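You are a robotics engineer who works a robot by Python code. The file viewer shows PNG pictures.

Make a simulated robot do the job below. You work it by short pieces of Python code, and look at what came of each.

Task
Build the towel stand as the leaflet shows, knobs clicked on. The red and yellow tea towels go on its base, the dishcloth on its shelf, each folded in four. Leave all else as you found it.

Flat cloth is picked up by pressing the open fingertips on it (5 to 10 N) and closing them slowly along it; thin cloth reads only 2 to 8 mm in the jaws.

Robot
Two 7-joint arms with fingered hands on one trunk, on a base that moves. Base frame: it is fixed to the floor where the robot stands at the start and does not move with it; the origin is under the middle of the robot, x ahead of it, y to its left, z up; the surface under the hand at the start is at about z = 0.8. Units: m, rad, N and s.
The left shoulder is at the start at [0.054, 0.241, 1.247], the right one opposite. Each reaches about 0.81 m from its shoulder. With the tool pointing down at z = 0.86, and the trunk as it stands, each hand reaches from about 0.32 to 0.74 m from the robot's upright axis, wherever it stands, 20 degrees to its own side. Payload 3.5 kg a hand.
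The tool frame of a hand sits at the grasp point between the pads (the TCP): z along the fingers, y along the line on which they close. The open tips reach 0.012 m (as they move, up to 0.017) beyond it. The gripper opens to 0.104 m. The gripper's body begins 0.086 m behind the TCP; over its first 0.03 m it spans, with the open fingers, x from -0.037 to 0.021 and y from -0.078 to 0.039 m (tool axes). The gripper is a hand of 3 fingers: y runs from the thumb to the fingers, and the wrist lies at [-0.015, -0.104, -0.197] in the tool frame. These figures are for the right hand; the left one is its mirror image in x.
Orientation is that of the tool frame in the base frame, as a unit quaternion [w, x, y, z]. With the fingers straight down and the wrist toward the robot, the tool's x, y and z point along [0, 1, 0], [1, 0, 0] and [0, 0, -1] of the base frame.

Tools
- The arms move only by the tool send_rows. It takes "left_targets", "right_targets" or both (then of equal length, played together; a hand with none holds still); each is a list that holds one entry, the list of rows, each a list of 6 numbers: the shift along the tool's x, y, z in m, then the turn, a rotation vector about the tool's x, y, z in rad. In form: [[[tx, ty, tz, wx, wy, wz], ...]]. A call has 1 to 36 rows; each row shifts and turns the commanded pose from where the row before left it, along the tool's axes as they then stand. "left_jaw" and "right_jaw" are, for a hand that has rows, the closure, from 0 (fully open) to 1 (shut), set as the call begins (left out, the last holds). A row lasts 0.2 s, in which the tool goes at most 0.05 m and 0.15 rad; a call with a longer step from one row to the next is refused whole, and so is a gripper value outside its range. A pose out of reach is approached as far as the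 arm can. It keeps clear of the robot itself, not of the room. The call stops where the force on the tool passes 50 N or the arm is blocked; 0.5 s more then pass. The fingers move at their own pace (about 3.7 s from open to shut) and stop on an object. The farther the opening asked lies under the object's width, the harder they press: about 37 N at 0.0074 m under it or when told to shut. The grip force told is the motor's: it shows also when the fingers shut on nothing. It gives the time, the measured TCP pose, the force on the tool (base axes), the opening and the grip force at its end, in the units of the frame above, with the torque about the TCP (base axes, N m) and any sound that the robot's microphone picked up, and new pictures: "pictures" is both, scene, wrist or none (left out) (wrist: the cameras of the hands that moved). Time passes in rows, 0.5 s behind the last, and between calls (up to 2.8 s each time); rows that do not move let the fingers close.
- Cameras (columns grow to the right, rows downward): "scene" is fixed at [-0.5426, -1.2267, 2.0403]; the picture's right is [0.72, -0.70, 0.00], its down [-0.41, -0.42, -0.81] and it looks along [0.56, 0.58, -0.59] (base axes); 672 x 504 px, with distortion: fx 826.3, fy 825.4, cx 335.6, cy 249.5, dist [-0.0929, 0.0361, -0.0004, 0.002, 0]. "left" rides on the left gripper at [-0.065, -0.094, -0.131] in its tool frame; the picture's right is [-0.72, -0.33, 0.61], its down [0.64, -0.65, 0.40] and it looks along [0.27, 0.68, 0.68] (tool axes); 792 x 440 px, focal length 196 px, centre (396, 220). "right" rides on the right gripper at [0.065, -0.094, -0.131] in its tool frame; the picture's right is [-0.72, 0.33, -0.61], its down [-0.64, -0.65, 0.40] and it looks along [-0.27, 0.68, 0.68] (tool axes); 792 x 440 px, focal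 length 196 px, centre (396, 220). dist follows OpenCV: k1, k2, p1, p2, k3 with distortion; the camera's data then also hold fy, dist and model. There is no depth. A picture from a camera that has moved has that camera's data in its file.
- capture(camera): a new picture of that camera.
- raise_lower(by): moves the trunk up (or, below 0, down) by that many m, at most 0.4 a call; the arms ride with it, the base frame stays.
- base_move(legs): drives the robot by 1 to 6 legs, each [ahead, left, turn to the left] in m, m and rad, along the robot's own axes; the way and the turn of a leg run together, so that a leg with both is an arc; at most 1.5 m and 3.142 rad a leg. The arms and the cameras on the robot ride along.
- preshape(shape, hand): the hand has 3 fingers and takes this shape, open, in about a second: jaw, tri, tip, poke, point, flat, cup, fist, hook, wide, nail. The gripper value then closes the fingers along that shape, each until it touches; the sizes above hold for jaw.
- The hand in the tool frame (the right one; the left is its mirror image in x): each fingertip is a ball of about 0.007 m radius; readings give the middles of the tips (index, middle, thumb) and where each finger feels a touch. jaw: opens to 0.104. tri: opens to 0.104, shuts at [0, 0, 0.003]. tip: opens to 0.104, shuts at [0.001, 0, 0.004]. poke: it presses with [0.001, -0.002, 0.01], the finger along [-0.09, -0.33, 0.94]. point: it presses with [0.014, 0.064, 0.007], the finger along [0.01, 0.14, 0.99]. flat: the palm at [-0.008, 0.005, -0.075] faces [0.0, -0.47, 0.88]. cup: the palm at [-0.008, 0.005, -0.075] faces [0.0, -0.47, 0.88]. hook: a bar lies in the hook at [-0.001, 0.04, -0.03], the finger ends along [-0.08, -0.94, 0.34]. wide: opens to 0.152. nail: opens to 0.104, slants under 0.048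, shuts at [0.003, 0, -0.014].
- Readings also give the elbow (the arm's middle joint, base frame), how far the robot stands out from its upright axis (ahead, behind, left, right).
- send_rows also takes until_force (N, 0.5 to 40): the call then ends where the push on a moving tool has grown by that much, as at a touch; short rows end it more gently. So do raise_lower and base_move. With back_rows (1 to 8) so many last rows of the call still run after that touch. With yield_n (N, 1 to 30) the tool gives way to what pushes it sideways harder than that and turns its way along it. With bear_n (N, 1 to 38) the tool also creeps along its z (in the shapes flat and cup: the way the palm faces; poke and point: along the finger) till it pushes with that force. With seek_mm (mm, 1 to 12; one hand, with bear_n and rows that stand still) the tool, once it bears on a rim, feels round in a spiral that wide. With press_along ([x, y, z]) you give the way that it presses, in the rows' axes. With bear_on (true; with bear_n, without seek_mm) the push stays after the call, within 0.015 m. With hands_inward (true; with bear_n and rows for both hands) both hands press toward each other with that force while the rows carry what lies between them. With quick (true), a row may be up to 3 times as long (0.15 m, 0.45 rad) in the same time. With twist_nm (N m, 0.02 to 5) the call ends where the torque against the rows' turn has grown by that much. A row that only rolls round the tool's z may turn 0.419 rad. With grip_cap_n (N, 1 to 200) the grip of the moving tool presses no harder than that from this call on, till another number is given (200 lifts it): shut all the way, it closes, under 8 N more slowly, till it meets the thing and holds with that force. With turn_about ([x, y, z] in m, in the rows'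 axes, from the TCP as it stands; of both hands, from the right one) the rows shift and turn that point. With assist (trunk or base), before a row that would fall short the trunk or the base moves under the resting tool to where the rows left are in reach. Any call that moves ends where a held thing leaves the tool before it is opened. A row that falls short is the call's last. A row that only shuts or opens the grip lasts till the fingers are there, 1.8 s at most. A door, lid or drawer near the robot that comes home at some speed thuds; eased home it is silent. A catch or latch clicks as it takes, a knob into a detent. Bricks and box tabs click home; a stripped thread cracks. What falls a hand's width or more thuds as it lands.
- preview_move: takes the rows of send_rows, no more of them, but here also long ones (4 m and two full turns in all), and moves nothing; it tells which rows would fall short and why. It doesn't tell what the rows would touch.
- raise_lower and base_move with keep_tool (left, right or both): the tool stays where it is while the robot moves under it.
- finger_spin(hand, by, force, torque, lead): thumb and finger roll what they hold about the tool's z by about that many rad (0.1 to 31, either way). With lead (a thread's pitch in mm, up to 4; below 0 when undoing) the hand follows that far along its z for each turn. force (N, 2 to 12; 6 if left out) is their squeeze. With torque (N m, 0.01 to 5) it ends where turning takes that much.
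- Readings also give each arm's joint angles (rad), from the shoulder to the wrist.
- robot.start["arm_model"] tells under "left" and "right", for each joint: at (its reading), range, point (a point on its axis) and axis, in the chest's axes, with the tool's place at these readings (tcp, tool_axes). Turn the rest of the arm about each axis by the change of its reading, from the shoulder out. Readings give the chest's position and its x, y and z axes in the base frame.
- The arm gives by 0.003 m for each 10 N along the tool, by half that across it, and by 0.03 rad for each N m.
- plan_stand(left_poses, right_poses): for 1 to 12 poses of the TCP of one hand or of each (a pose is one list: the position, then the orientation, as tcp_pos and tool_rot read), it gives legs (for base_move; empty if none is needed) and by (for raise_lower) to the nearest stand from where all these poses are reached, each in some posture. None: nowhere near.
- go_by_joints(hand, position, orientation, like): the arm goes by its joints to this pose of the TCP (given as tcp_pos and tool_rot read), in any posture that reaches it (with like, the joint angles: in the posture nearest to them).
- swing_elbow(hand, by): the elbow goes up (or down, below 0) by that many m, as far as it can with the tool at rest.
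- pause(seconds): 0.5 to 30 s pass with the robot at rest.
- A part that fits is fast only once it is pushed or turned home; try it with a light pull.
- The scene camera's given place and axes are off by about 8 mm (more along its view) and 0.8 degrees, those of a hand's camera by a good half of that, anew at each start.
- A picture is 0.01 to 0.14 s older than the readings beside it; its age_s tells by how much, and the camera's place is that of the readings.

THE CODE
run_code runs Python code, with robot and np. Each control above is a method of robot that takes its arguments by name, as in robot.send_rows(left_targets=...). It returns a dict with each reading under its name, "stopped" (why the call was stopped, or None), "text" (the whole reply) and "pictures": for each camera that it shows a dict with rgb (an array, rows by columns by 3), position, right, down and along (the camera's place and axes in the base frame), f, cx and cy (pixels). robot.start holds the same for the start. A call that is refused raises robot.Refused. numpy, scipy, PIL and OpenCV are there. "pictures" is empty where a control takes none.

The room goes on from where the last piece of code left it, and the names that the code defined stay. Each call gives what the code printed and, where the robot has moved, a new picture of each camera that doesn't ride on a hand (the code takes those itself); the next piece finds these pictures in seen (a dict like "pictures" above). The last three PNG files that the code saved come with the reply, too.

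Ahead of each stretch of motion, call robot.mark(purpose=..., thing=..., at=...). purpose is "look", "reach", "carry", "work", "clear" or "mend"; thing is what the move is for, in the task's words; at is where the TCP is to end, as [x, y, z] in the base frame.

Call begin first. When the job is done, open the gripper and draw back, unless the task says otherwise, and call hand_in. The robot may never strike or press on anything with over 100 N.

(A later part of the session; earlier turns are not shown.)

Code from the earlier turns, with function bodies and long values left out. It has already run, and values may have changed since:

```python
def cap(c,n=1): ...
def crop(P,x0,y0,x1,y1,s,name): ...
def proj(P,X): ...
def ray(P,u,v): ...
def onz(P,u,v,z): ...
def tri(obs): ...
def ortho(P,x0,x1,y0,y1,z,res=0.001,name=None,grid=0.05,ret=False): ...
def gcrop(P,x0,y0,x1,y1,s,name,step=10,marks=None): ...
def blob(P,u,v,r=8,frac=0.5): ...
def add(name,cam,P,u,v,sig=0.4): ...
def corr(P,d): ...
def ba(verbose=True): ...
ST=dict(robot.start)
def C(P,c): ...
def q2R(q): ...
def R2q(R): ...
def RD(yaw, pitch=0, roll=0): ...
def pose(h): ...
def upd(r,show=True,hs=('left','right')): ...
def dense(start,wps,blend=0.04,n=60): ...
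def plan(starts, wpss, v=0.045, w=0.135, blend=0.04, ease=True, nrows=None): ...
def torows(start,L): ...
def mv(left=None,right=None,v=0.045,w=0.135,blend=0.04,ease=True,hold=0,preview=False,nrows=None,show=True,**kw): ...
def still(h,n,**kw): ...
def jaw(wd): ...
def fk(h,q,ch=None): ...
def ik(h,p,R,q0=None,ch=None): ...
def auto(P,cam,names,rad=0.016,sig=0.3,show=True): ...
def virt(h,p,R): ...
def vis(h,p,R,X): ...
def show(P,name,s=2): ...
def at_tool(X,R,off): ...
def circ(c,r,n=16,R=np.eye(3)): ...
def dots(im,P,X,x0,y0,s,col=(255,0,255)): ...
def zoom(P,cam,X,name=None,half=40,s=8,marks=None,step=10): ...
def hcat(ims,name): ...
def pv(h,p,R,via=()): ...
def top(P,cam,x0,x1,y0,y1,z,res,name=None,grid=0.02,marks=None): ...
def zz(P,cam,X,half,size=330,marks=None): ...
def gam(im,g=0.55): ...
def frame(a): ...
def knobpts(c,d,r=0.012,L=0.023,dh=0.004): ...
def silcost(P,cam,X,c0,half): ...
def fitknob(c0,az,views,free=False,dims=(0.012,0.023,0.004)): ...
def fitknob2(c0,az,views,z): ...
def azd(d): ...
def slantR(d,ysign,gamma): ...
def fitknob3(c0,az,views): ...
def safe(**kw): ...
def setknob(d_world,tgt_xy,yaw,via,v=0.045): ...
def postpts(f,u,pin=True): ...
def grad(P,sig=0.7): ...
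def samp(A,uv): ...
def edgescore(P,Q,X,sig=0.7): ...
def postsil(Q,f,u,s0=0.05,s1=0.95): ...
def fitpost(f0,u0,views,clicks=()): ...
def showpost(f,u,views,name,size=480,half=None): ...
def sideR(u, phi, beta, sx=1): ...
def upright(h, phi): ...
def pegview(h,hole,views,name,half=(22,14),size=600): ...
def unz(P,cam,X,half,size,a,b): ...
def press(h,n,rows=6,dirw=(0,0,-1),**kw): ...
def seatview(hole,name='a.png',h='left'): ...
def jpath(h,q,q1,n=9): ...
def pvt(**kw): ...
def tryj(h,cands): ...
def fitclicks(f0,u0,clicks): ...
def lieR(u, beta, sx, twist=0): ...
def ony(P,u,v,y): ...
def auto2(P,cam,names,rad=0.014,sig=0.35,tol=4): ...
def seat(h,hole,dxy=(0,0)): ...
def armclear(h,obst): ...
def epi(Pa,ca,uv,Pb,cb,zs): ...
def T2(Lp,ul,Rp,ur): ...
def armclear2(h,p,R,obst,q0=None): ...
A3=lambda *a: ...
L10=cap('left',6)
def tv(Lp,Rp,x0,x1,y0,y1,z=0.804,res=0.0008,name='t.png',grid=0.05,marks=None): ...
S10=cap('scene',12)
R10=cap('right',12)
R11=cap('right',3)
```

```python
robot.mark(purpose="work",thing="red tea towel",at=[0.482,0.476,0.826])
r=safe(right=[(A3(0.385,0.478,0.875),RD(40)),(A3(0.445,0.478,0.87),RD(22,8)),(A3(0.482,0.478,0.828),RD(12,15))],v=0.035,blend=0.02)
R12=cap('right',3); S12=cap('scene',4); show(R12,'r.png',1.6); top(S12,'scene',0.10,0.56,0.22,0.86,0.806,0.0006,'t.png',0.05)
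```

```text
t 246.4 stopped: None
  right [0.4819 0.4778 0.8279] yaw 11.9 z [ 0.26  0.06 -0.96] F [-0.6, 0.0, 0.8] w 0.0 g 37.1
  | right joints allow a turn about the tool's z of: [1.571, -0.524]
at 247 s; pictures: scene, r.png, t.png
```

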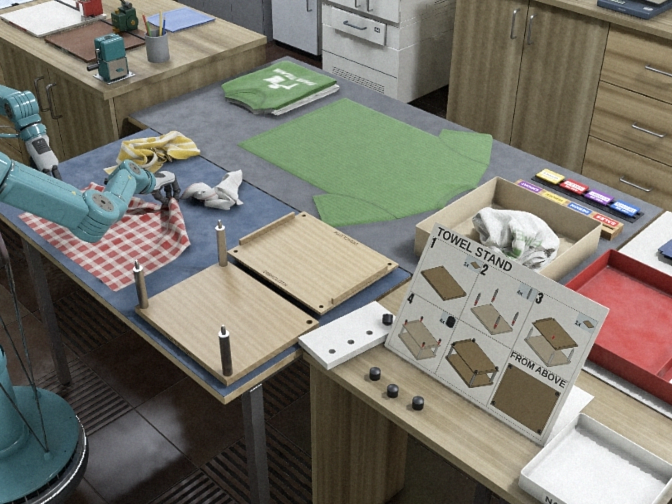

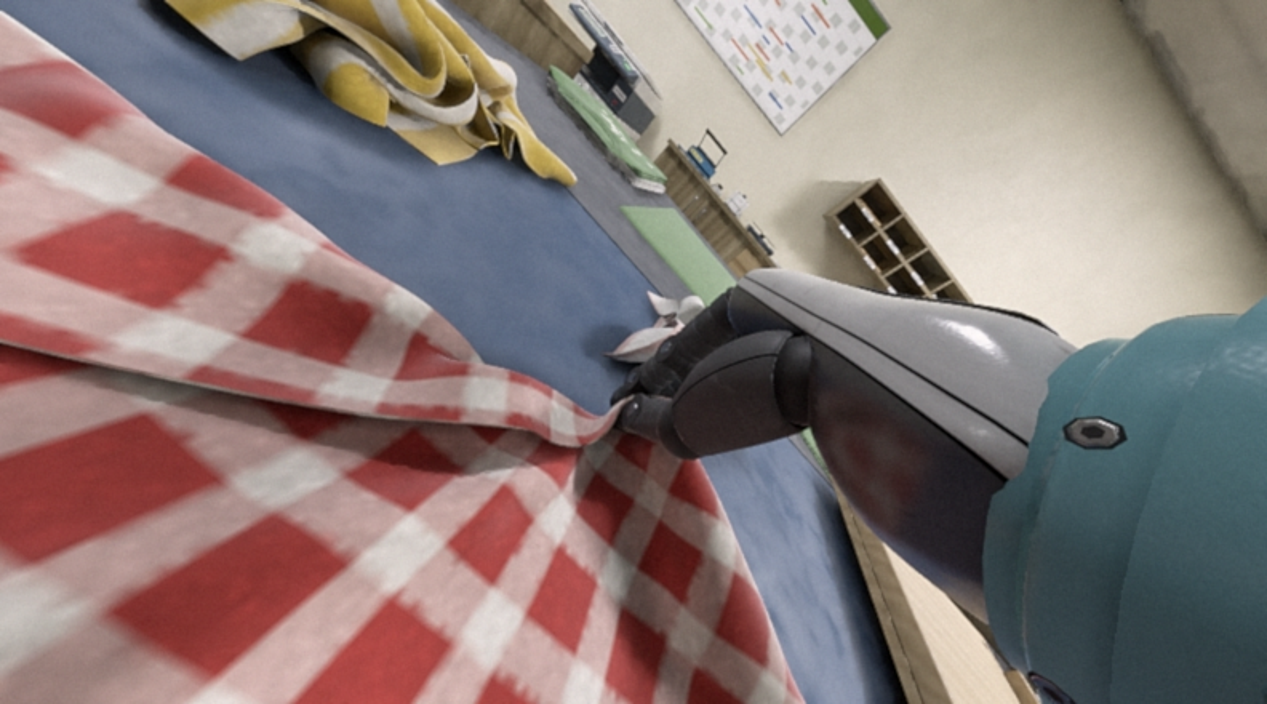

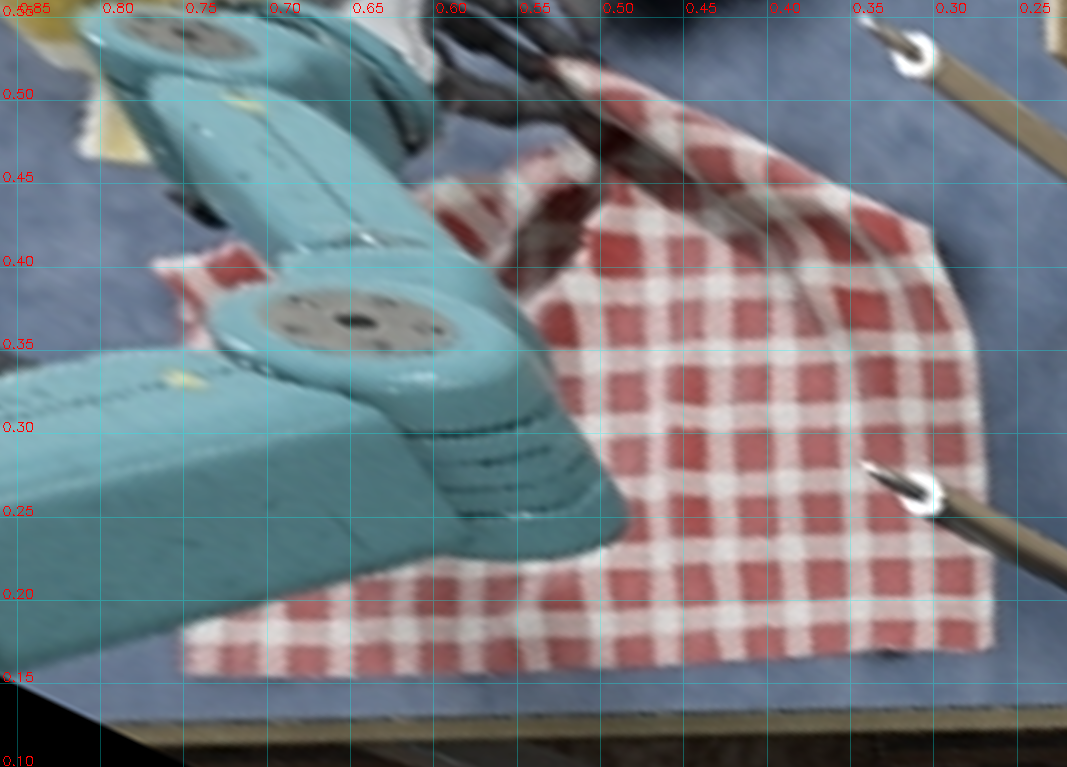

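```python
r=still('right',1,right_jaw=jaw(0.025))
robot.mark(purpose="reach",thing="red tea towel",at=[0.47,0.515,0.88])
kw=dict(right=[(A3(0.50,0.48,0.845),RD(15,15)),(A3(0.49,0.49,0.88),RD(40,8,-8)),(A3(0.47,0.51,0.885),RD(80,0,-15))],
        left=[(A3(0.18,0.545,0.95),RD(-90)),(A3(0.178,0.53,0.91),RD(-90)),(A3(0.177,0.52,0.885),RD(-90))],v=0.035,blend=0.02)
print(pvt(**kw))
r=safe(**kw)
R13=cap('right',6); L13=cap('left',6); S13=cap('scene',6); show(R13,'r.png',1.6); tv(L13,R13,0.10,0.56,0.22,0.86,res=0.0007);  top(S13,'scene',0.10,0.56,0.22,0.86,0.806,0.0006,'s.png',0.05)
print(ST['right_joint angles'])
```

```text
t 247.9 stopped: None
  right [0.4814 0.4781 0.8278] yaw 11.9 z [ 0.26  0.06 -0.96] F [-0.6, 0.4, 1.4] w 0.0242 g 0.1
  | left_mean force: [0.9, 0.0, -0.69] | right_mean force: [-0.56, 0.36, 1.36] | right joints allow a turn about the tool's z of: [1.571, -0.524]
11: every row is in reach
t 250.5 stopped: None
  left [0.1771 0.5198 0.8852] yaw -89.9 z [-0.  0. -1.] F [0.4, 0.5, -0.9] w 0.0315 g 0.0
  right [0.471  0.5107 0.8852] yaw 79.9 z [ 0.25 -0.04 -0.97] F [-0.8, 0.0, 0.1] w 0.0244 g 0.2
  | left joints allow a turn about the tool's z of: [3.142, -1.047] | right joints allow a turn about the tool's z of: [0.175, -0.524]
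[1.288, 0.326, -1.463, 1.051, 1.581, -0.742, -0.908]
at 250 s; pictures: scene, r.png, t.png, s.png
```

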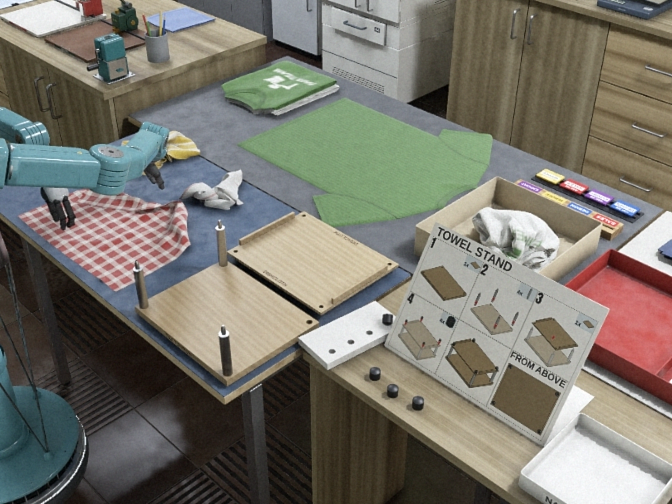

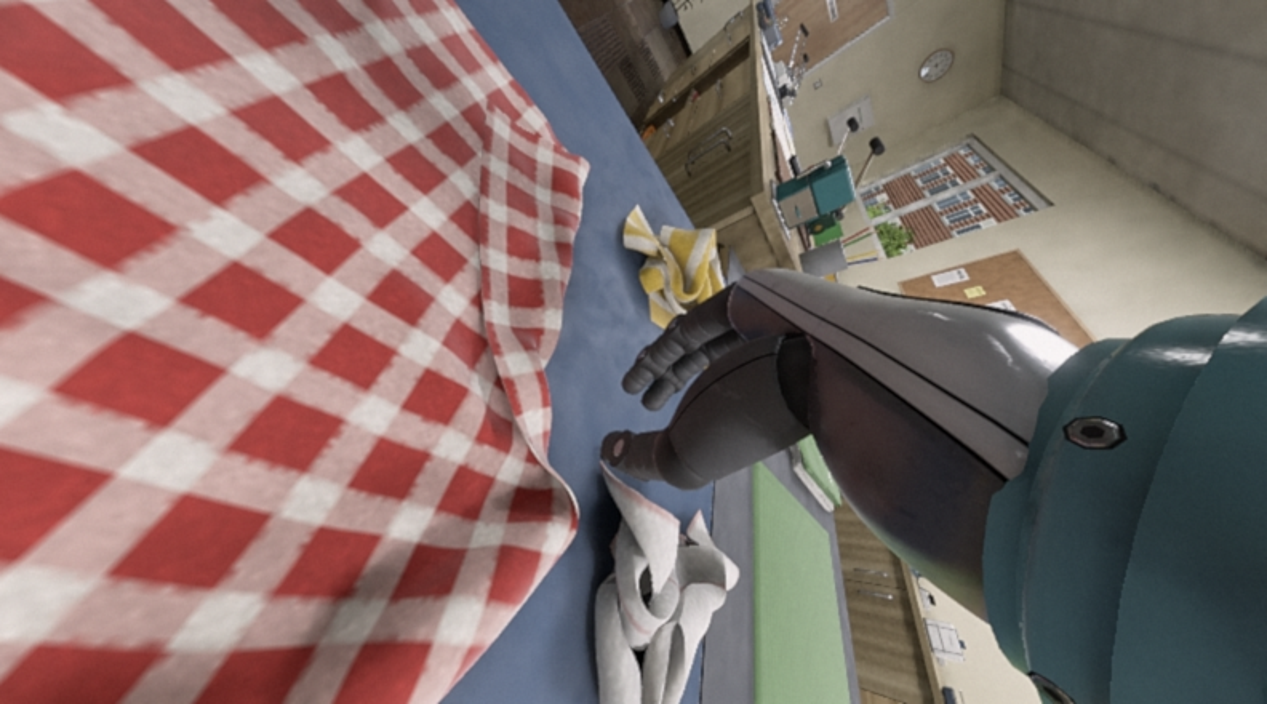

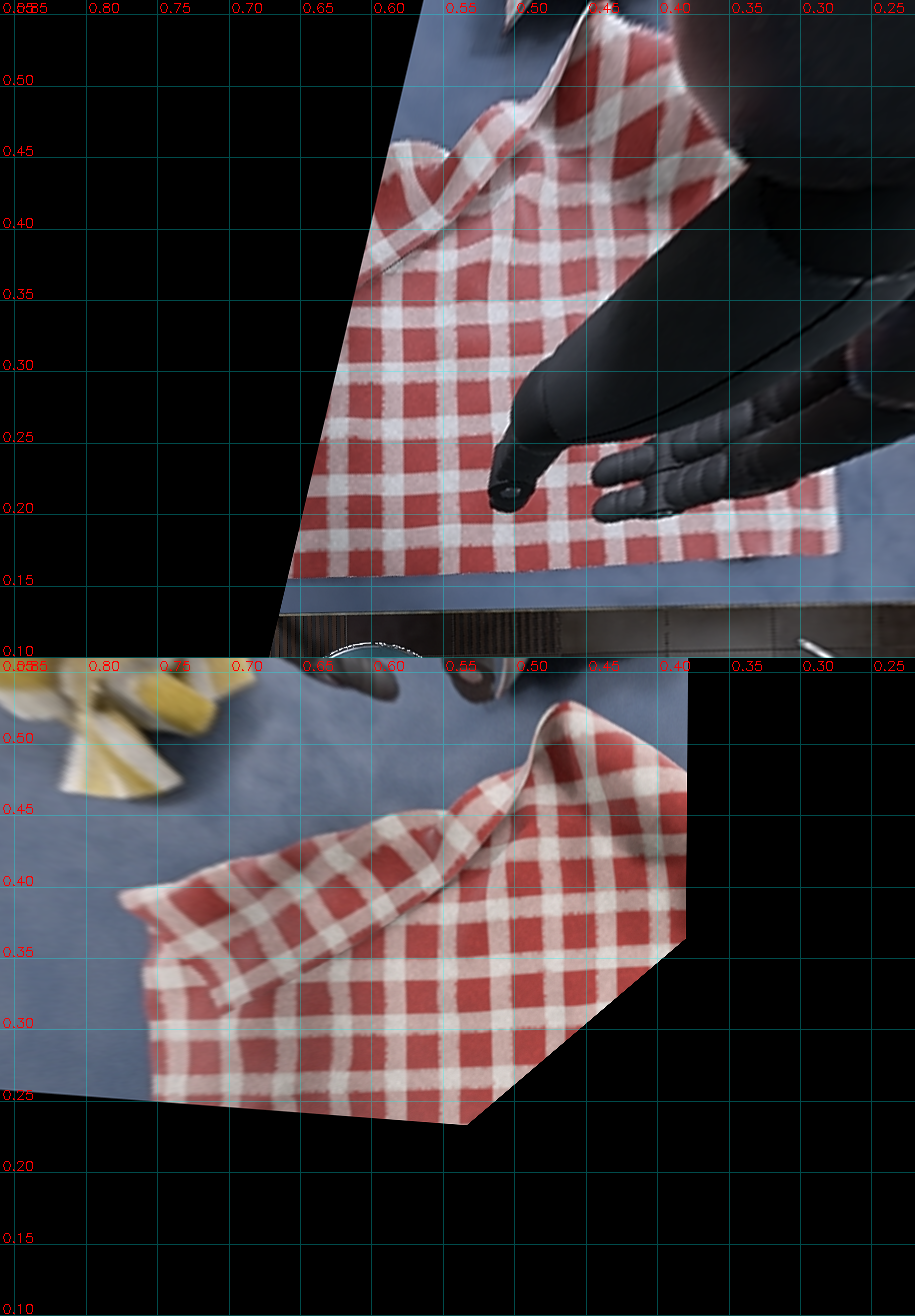

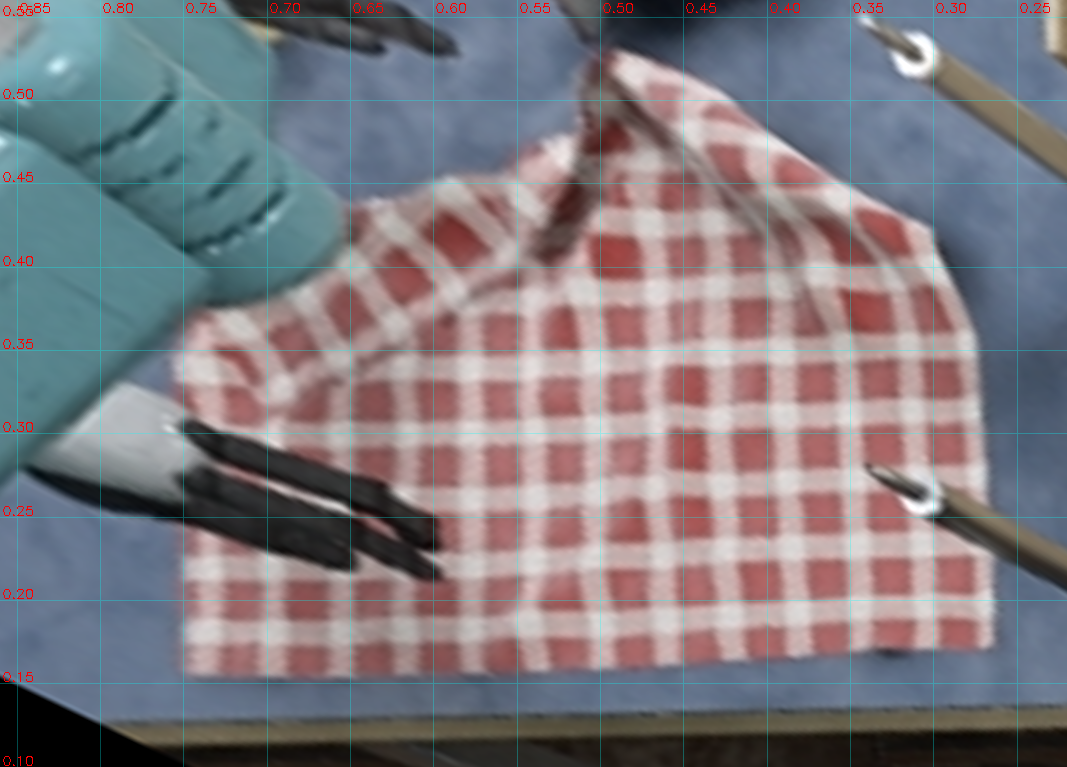

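```python
QR=C(R13,'right'); QL=C(L13,'left')
mk=[A3(x,0.513,0.804) for x in (0.30,0.34,0.38,0.42)]
gcrop(R13,230,170,400,400,5,'r.png',10,marks=proj(QR,mk)[0])
print(proj(QL,[A3(0.48,0.49,0.82)])[0])
gcrop(L13,320,300,440,440,7,'l.png',10,marks=proj(QL,mk)[0])
gcrop(S13,110,180,200,250,11,'s.png',5,marks=proj(C(S13,'scene'),mk)[0])
```

```text
[[282.59122153 362.38282101]]
at 250 s; pictures: r.png, l.png, s.png
```

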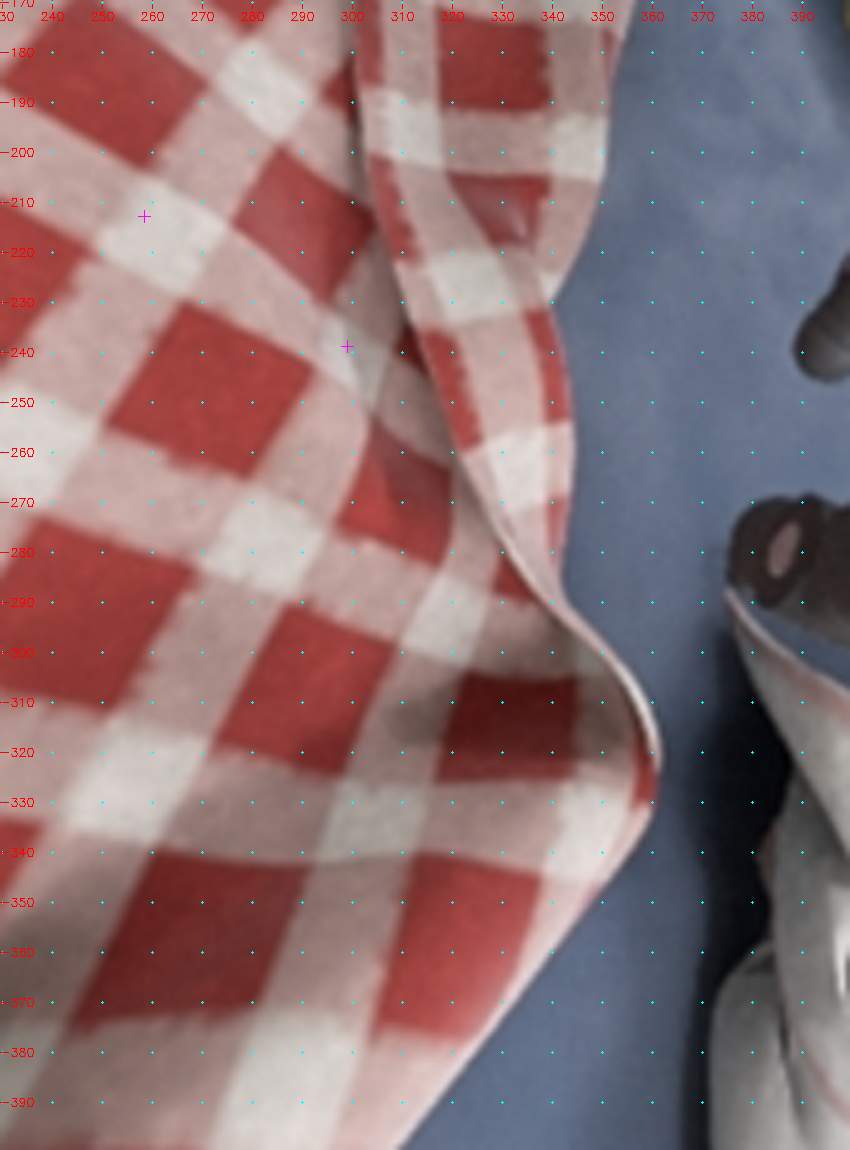

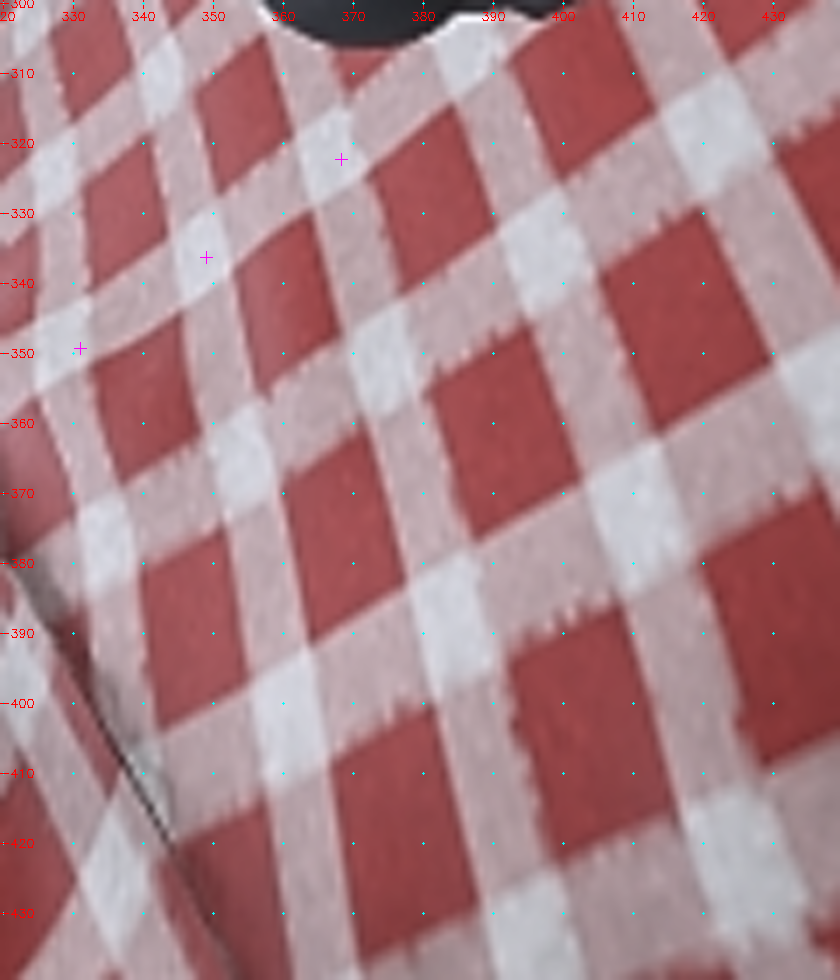

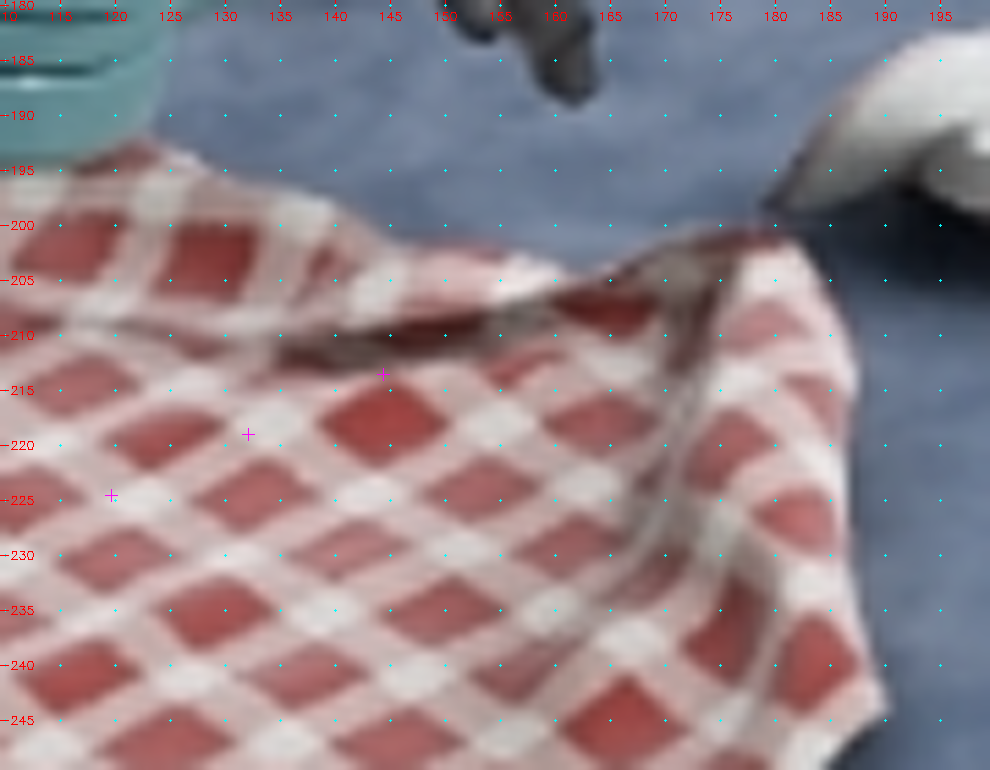

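```python
robot.mark(purpose="reach",thing="red tea towel",at=[0.178,0.5125,0.815])
r=safe(left=[(A3(0.178,0.5125,0.888),RD(-90))],right=[(A3(0.405,0.515,0.888),RD(80))],left_jaw=jaw(0.026),right_jaw=jaw(0.026))
r=upd(robot.raise_lower(by=-0.066))
print(ST['chest position'],ST['left_fingertips'],ST['right_fingertips'])
print(pvt(right=[(A3(0.405,0.515,0.817),RD(80)),(A3(0.484,0.518,0.817),RD(80))]))
R14=cap('right',3); gcrop(R14,260,140,480,360,5,'r.png',10)
```

```text
t 251.7 stopped: None
  left [0.1781 0.513  0.8875] yaw -89.9 z [ 0. -0. -1.] F [0.5, 0.5, -0.8] w 0.0242 g 0.0
  right [0.4045 0.5149 0.8877] yaw 80.0 z [-0.   -0.01 -1.  ] F [-0.4, 0.5, 0.3] w 0.0257 g 0.1
  | left joints allow a turn about the tool's z of: [3.142, -1.047] | right joints allow a turn about the tool's z of: [2.967, -0.698]
t 253.0 stopped: None
  left [0.1776 0.5125 0.8234] yaw -90.0 z [ 0. -0. -1.] F [1.6, -0.5, -0.7] w 0.0242 g 0.0
  right [0.4047 0.5142 0.8225] yaw 80.0 z [-0.   -0.01 -1.  ] F [0.1, 0.7, 0.4] w 0.0257 g 0.1
[-0.0806, 0.5605, 1.1838] [[-0.0059, 0.0205, 0.0038], [0.0104, 0.0199, 0.0045], [-0.0007, -0.021, 0.0024]] [[0.006, 0.0197, 0.0043], [-0.0117, 0.0204, 0.004], [0.0002, -0.0209, 0.0027]]
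4: every row is in reach
at 253 s; pictures: scene, r.png
```

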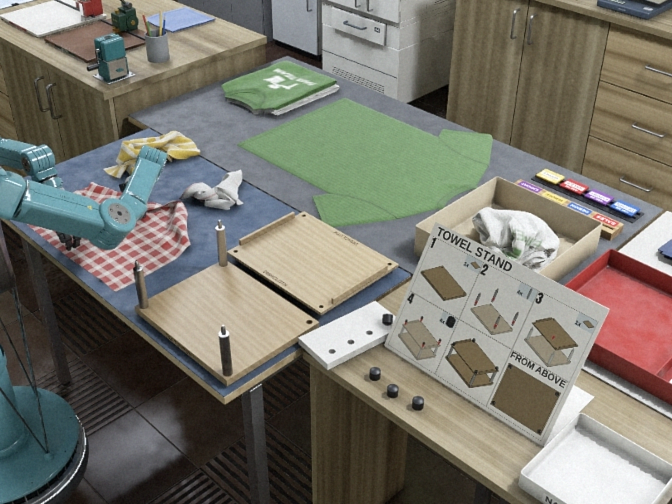

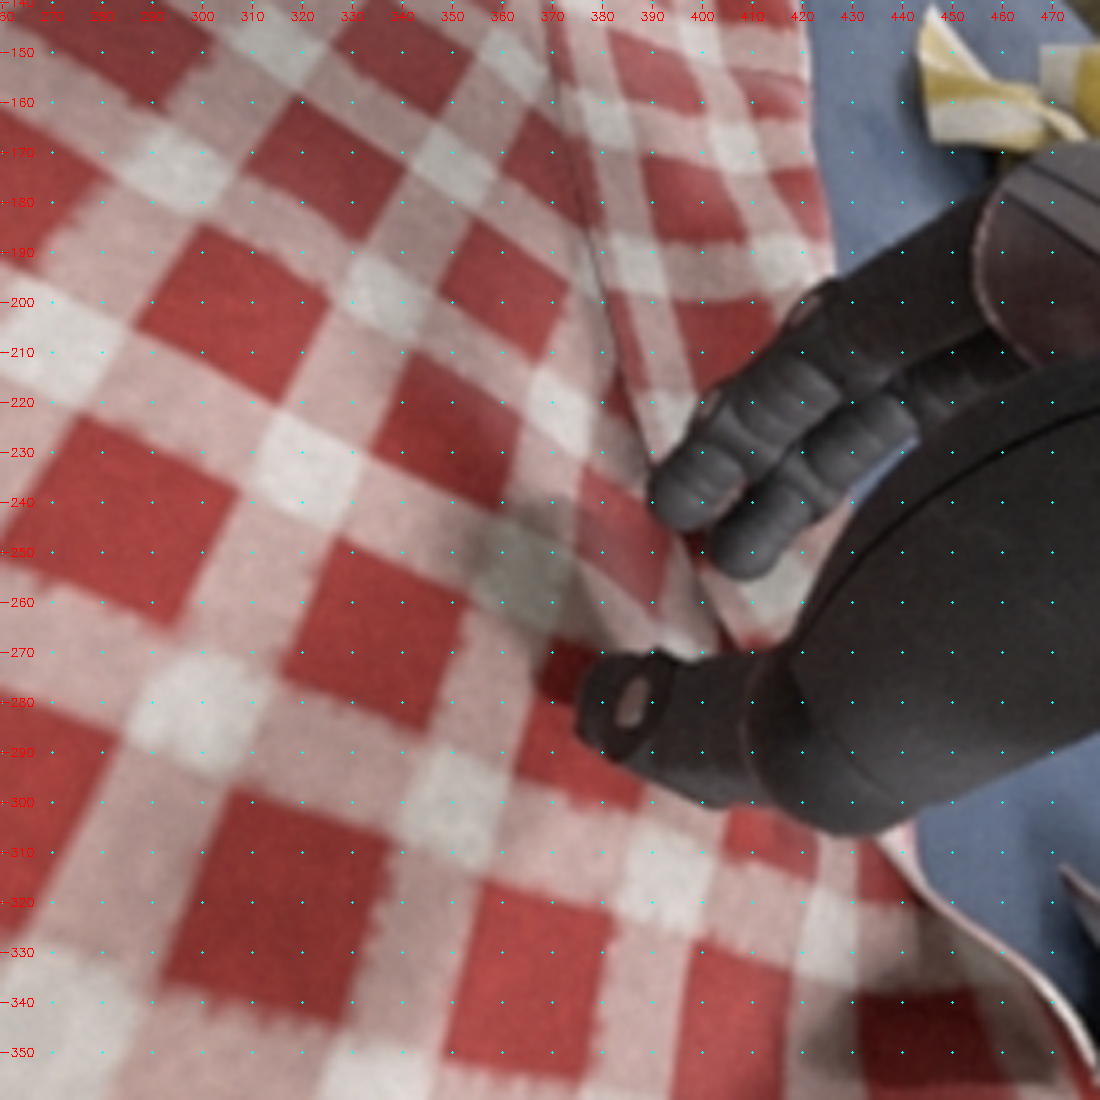

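```python
r=mv(left=[(A3(0.178,0.5125,0.809),RD(-90))],right=[(A3(0.398,0.515,0.8158),RD(80))],v=0.004,ease=False,until_force=5)
r=press('left',7,rows=5,left_jaw=1.0)
print(ST['left_fingertips'])
robot.mark(purpose="work",thing="red tea towel",at=[0.483,0.518,0.816])
r=mv(right=[(A3(0.398,0.515,0.8155),RD(80)),(A3(0.483,0.519,0.8155),RD(80))],v=0.012,blend=0.002)
R14=cap('right',3); gcrop(R14,260,140,480,360,5,'r.png',10); L14=cap('left',3); gcrop(L14,220,200,500,440,4,'l.png',10)
```

```text
t 254.7 stopped: stopped in row 4 (left hand): the force on the tool changed by as much as was asked; the commanded pose now lies on the row's line, as far along as the tool got
  left [0.1787 0.5121 0.8126] yaw -90.0 z [ 0. -0. -1.] F [0.7, 0.0, 0.5] w 0.0253 g 0.1
  right [0.3995 0.5152 0.8167] yaw 80.0 z [ 0. -0. -1.] F [-0.4, 0.0, 0.5] w 0.0257 g 0.1
  | left joints allow a turn about the tool's z of: [3.316, -0.524] | right joints allow a turn about the tool's z of: [3.142, -0.873] | stopped in row 4 (left hand): the force on the tool changed by as much as was asked; the commanded pose now lies on the row's line, as far along as the tool got
t 257.3 stopped: None
  left [0.1781 0.5119 0.8125] yaw -90.0 z [ 0.   -0.01 -1.  ] F [-0.1, 1.4, 9.0] w 0.0 g 36.8
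  | left_mean force: [0.78, 1.05, 6.57] | right_mean force: [-0.61, -0.1, 0.49] | left joints allow a turn about the tool's z of: [3.316, -0.698]
[[-0.0054, 0.0036, 0.0034], [0.0115, 0.0034, 0.0045], [0.0017, -0.0077, 0.0029]]
t 259.5 stopped: None
  right [0.4827 0.5188 0.8149] yaw 80.0 z [-0.  0. -1.] F [-0.5, 0.5, 0.1] w 0.0257 g 0.1
  | right joints allow a turn about the tool's z of: [2.443, 0.0]
at 260 s; pictures: scene, r.png, l.png
```

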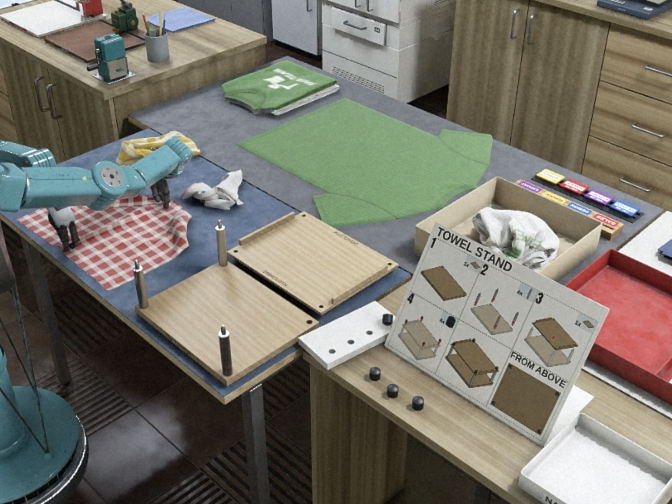

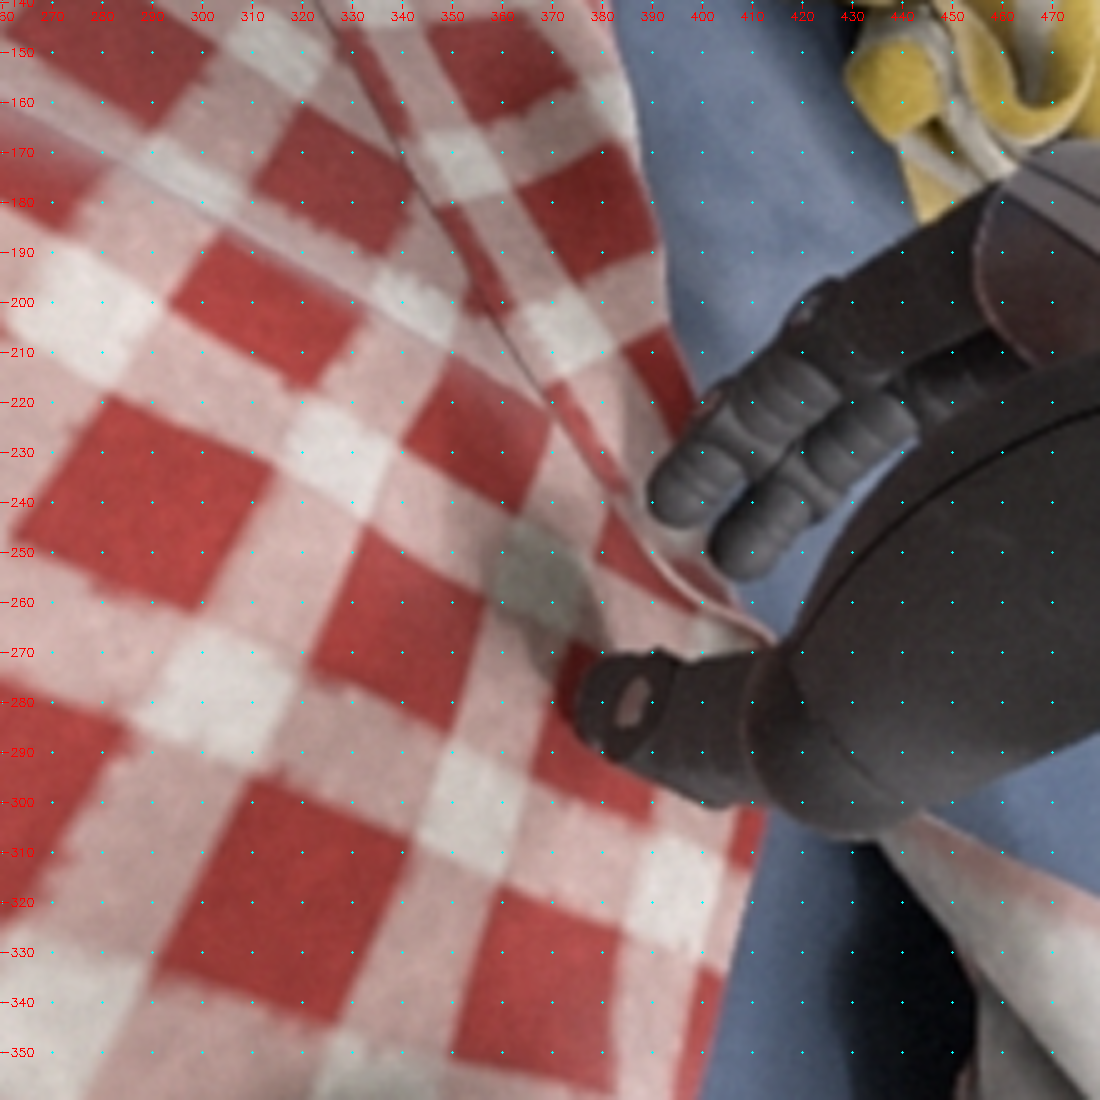

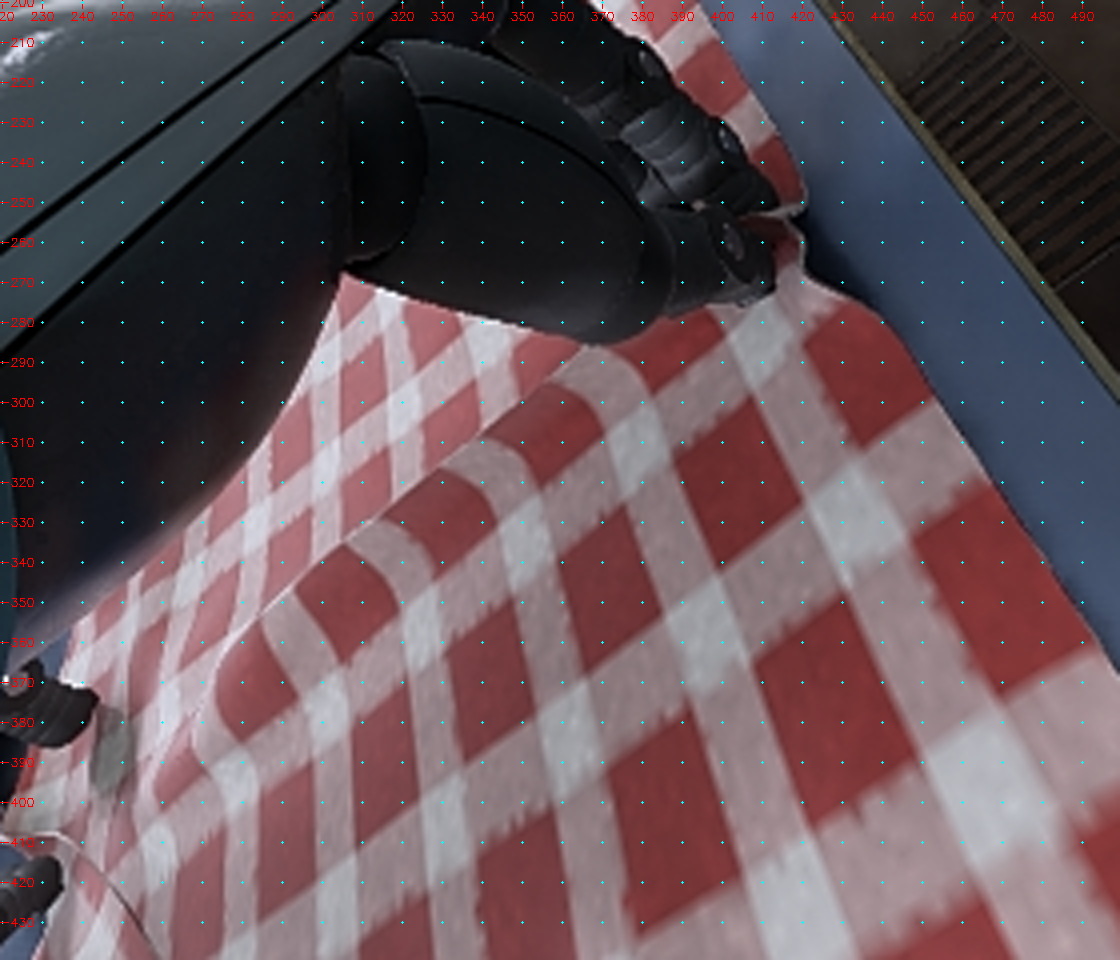

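```python
R14=cap('right',8); L14=cap('left',8)
def tips(h):
    p,R=pose(h); return [p+R@np.array(t) for t in ST[h+'_fingertips']]
print(np.round(tips('right'),3),np.round(tips('left'),3))
tv(L14,R14,0.14,0.54,0.36,0.78,res=0.0005,grid=0.02,marks=tips('right')+tips('left'))
```

```text
[[0.48  0.539 0.811]
 [0.498 0.537 0.811]
 [0.479 0.498 0.812]] [[0.173 0.508 0.809]
 [0.19  0.509 0.808]
 [0.18  0.52  0.81 ]]
at 260 s; pictures: t.png
```

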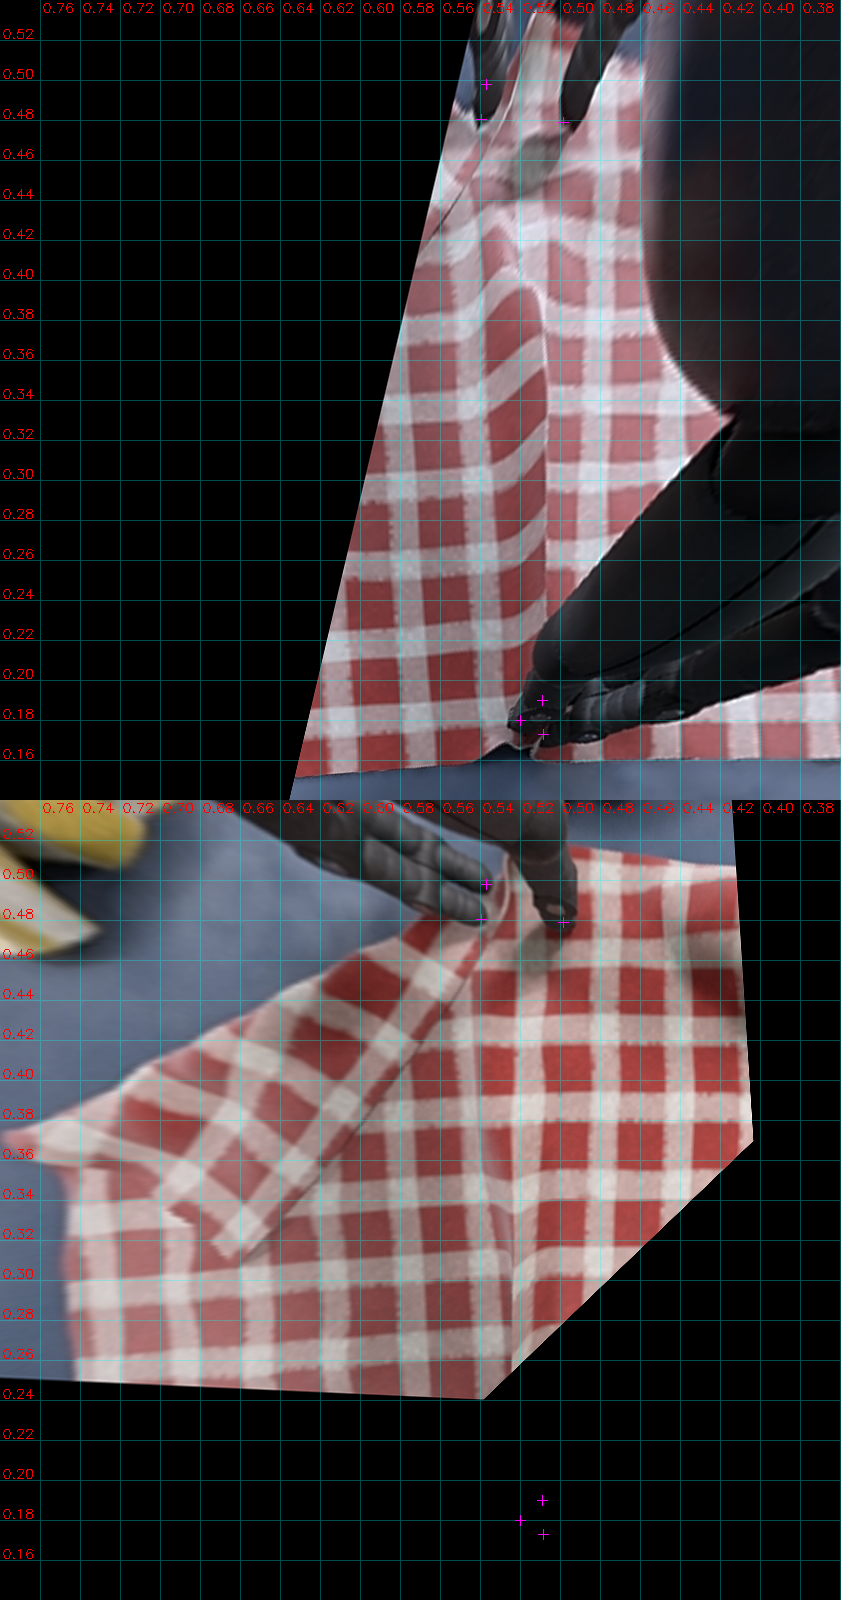

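```python
r=press('right',7,rows=3)
r=press('right',7,rows=5,right_jaw=1.0)
print(ST['right_fingertips'])
robot.mark(purpose="work",thing="red tea towel",at=[0.175,0.56,1.09])
kw=dict(left=[(A3(0.178,0.513,0.88),RD(-90)),(A3(0.168,0.56,1.10),RD(-90,15))],right=[(A3(0.482,0.519,0.88),RD(80)),(A3(0.470,0.56,1.10),RD(80,15,-12))],v=0.03)
print(pvt(**kw))
r=safe(**kw)
print(ST['left_fingertips'],ST['right_fingertips'])
r_=robot.capture(camera='scene')
R15=cap('right',1); L15=cap('left',1); S15=cap('scene',2); show(R15,'r.png',1.6); show(L15,'l.png',1.6); gcrop(S15,0,60,260,300,4,'s.png',20)
```

```text
t 260.5 stopped: None
  right [0.4833 0.5199 0.8126] yaw 80.0 z [-0.    0.01 -1.  ] F [-1.5, 0.2, 8.4] w 0.0262 g 0.1
  | left_mean force: [0.27, 1.0, 7.96] | right_mean force: [-0.72, 0.04, 4.14] | right joints allow a turn about the tool's z of: [2.443, 0.0]
t 263.3 stopped: None
  right [0.4837 0.52   0.8116] yaw 80.0 z [-0.  0. -1.] F [-1.7, 0.6, 6.2] w 0.0 g 37.0
  | left_mean force: [0.51, 0.87, 7.88] | right_mean force: [-1.43, 0.78, 6.16] | right joints allow a turn about the tool's z of: [2.443, 0.0]
[[0.0064, -0.0019, 0.002], [-0.0105, -0.0002, 0.0016], [-0.0022, 0.0034, 0.0014]]
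12: every row is in reach
t 266.2 stopped: None
  left [0.1689 0.5595 1.0974] yaw -89.9 z [-0.   -0.25 -0.97] F [0.5, 0.3, -2.1] w 0.0 g 37.3
  right [0.4695 0.5598 1.096 ] yaw 79.8 z [ 0.25  0.21 -0.94] F [-0.2, 0.5, 0.1] w 0.0 g 15.3
  | left joints allow a turn about the tool's z of: [3.491, -0.349] | right joints allow a turn about the tool's z of: [3.142, -0.873]
[[-0.0054, 0.0036, 0.0034], [0.0115, 0.0034, 0.0045], [0.0022, -0.0049, 0.0038]] [[0.0093, 0.0043, 0.0048], [-0.0138, 0.0032, 0.0046], [-0.0022, -0.0023, -0.0011]]
at 268 s; pictures: scene, r.png, l.png, s.png
```

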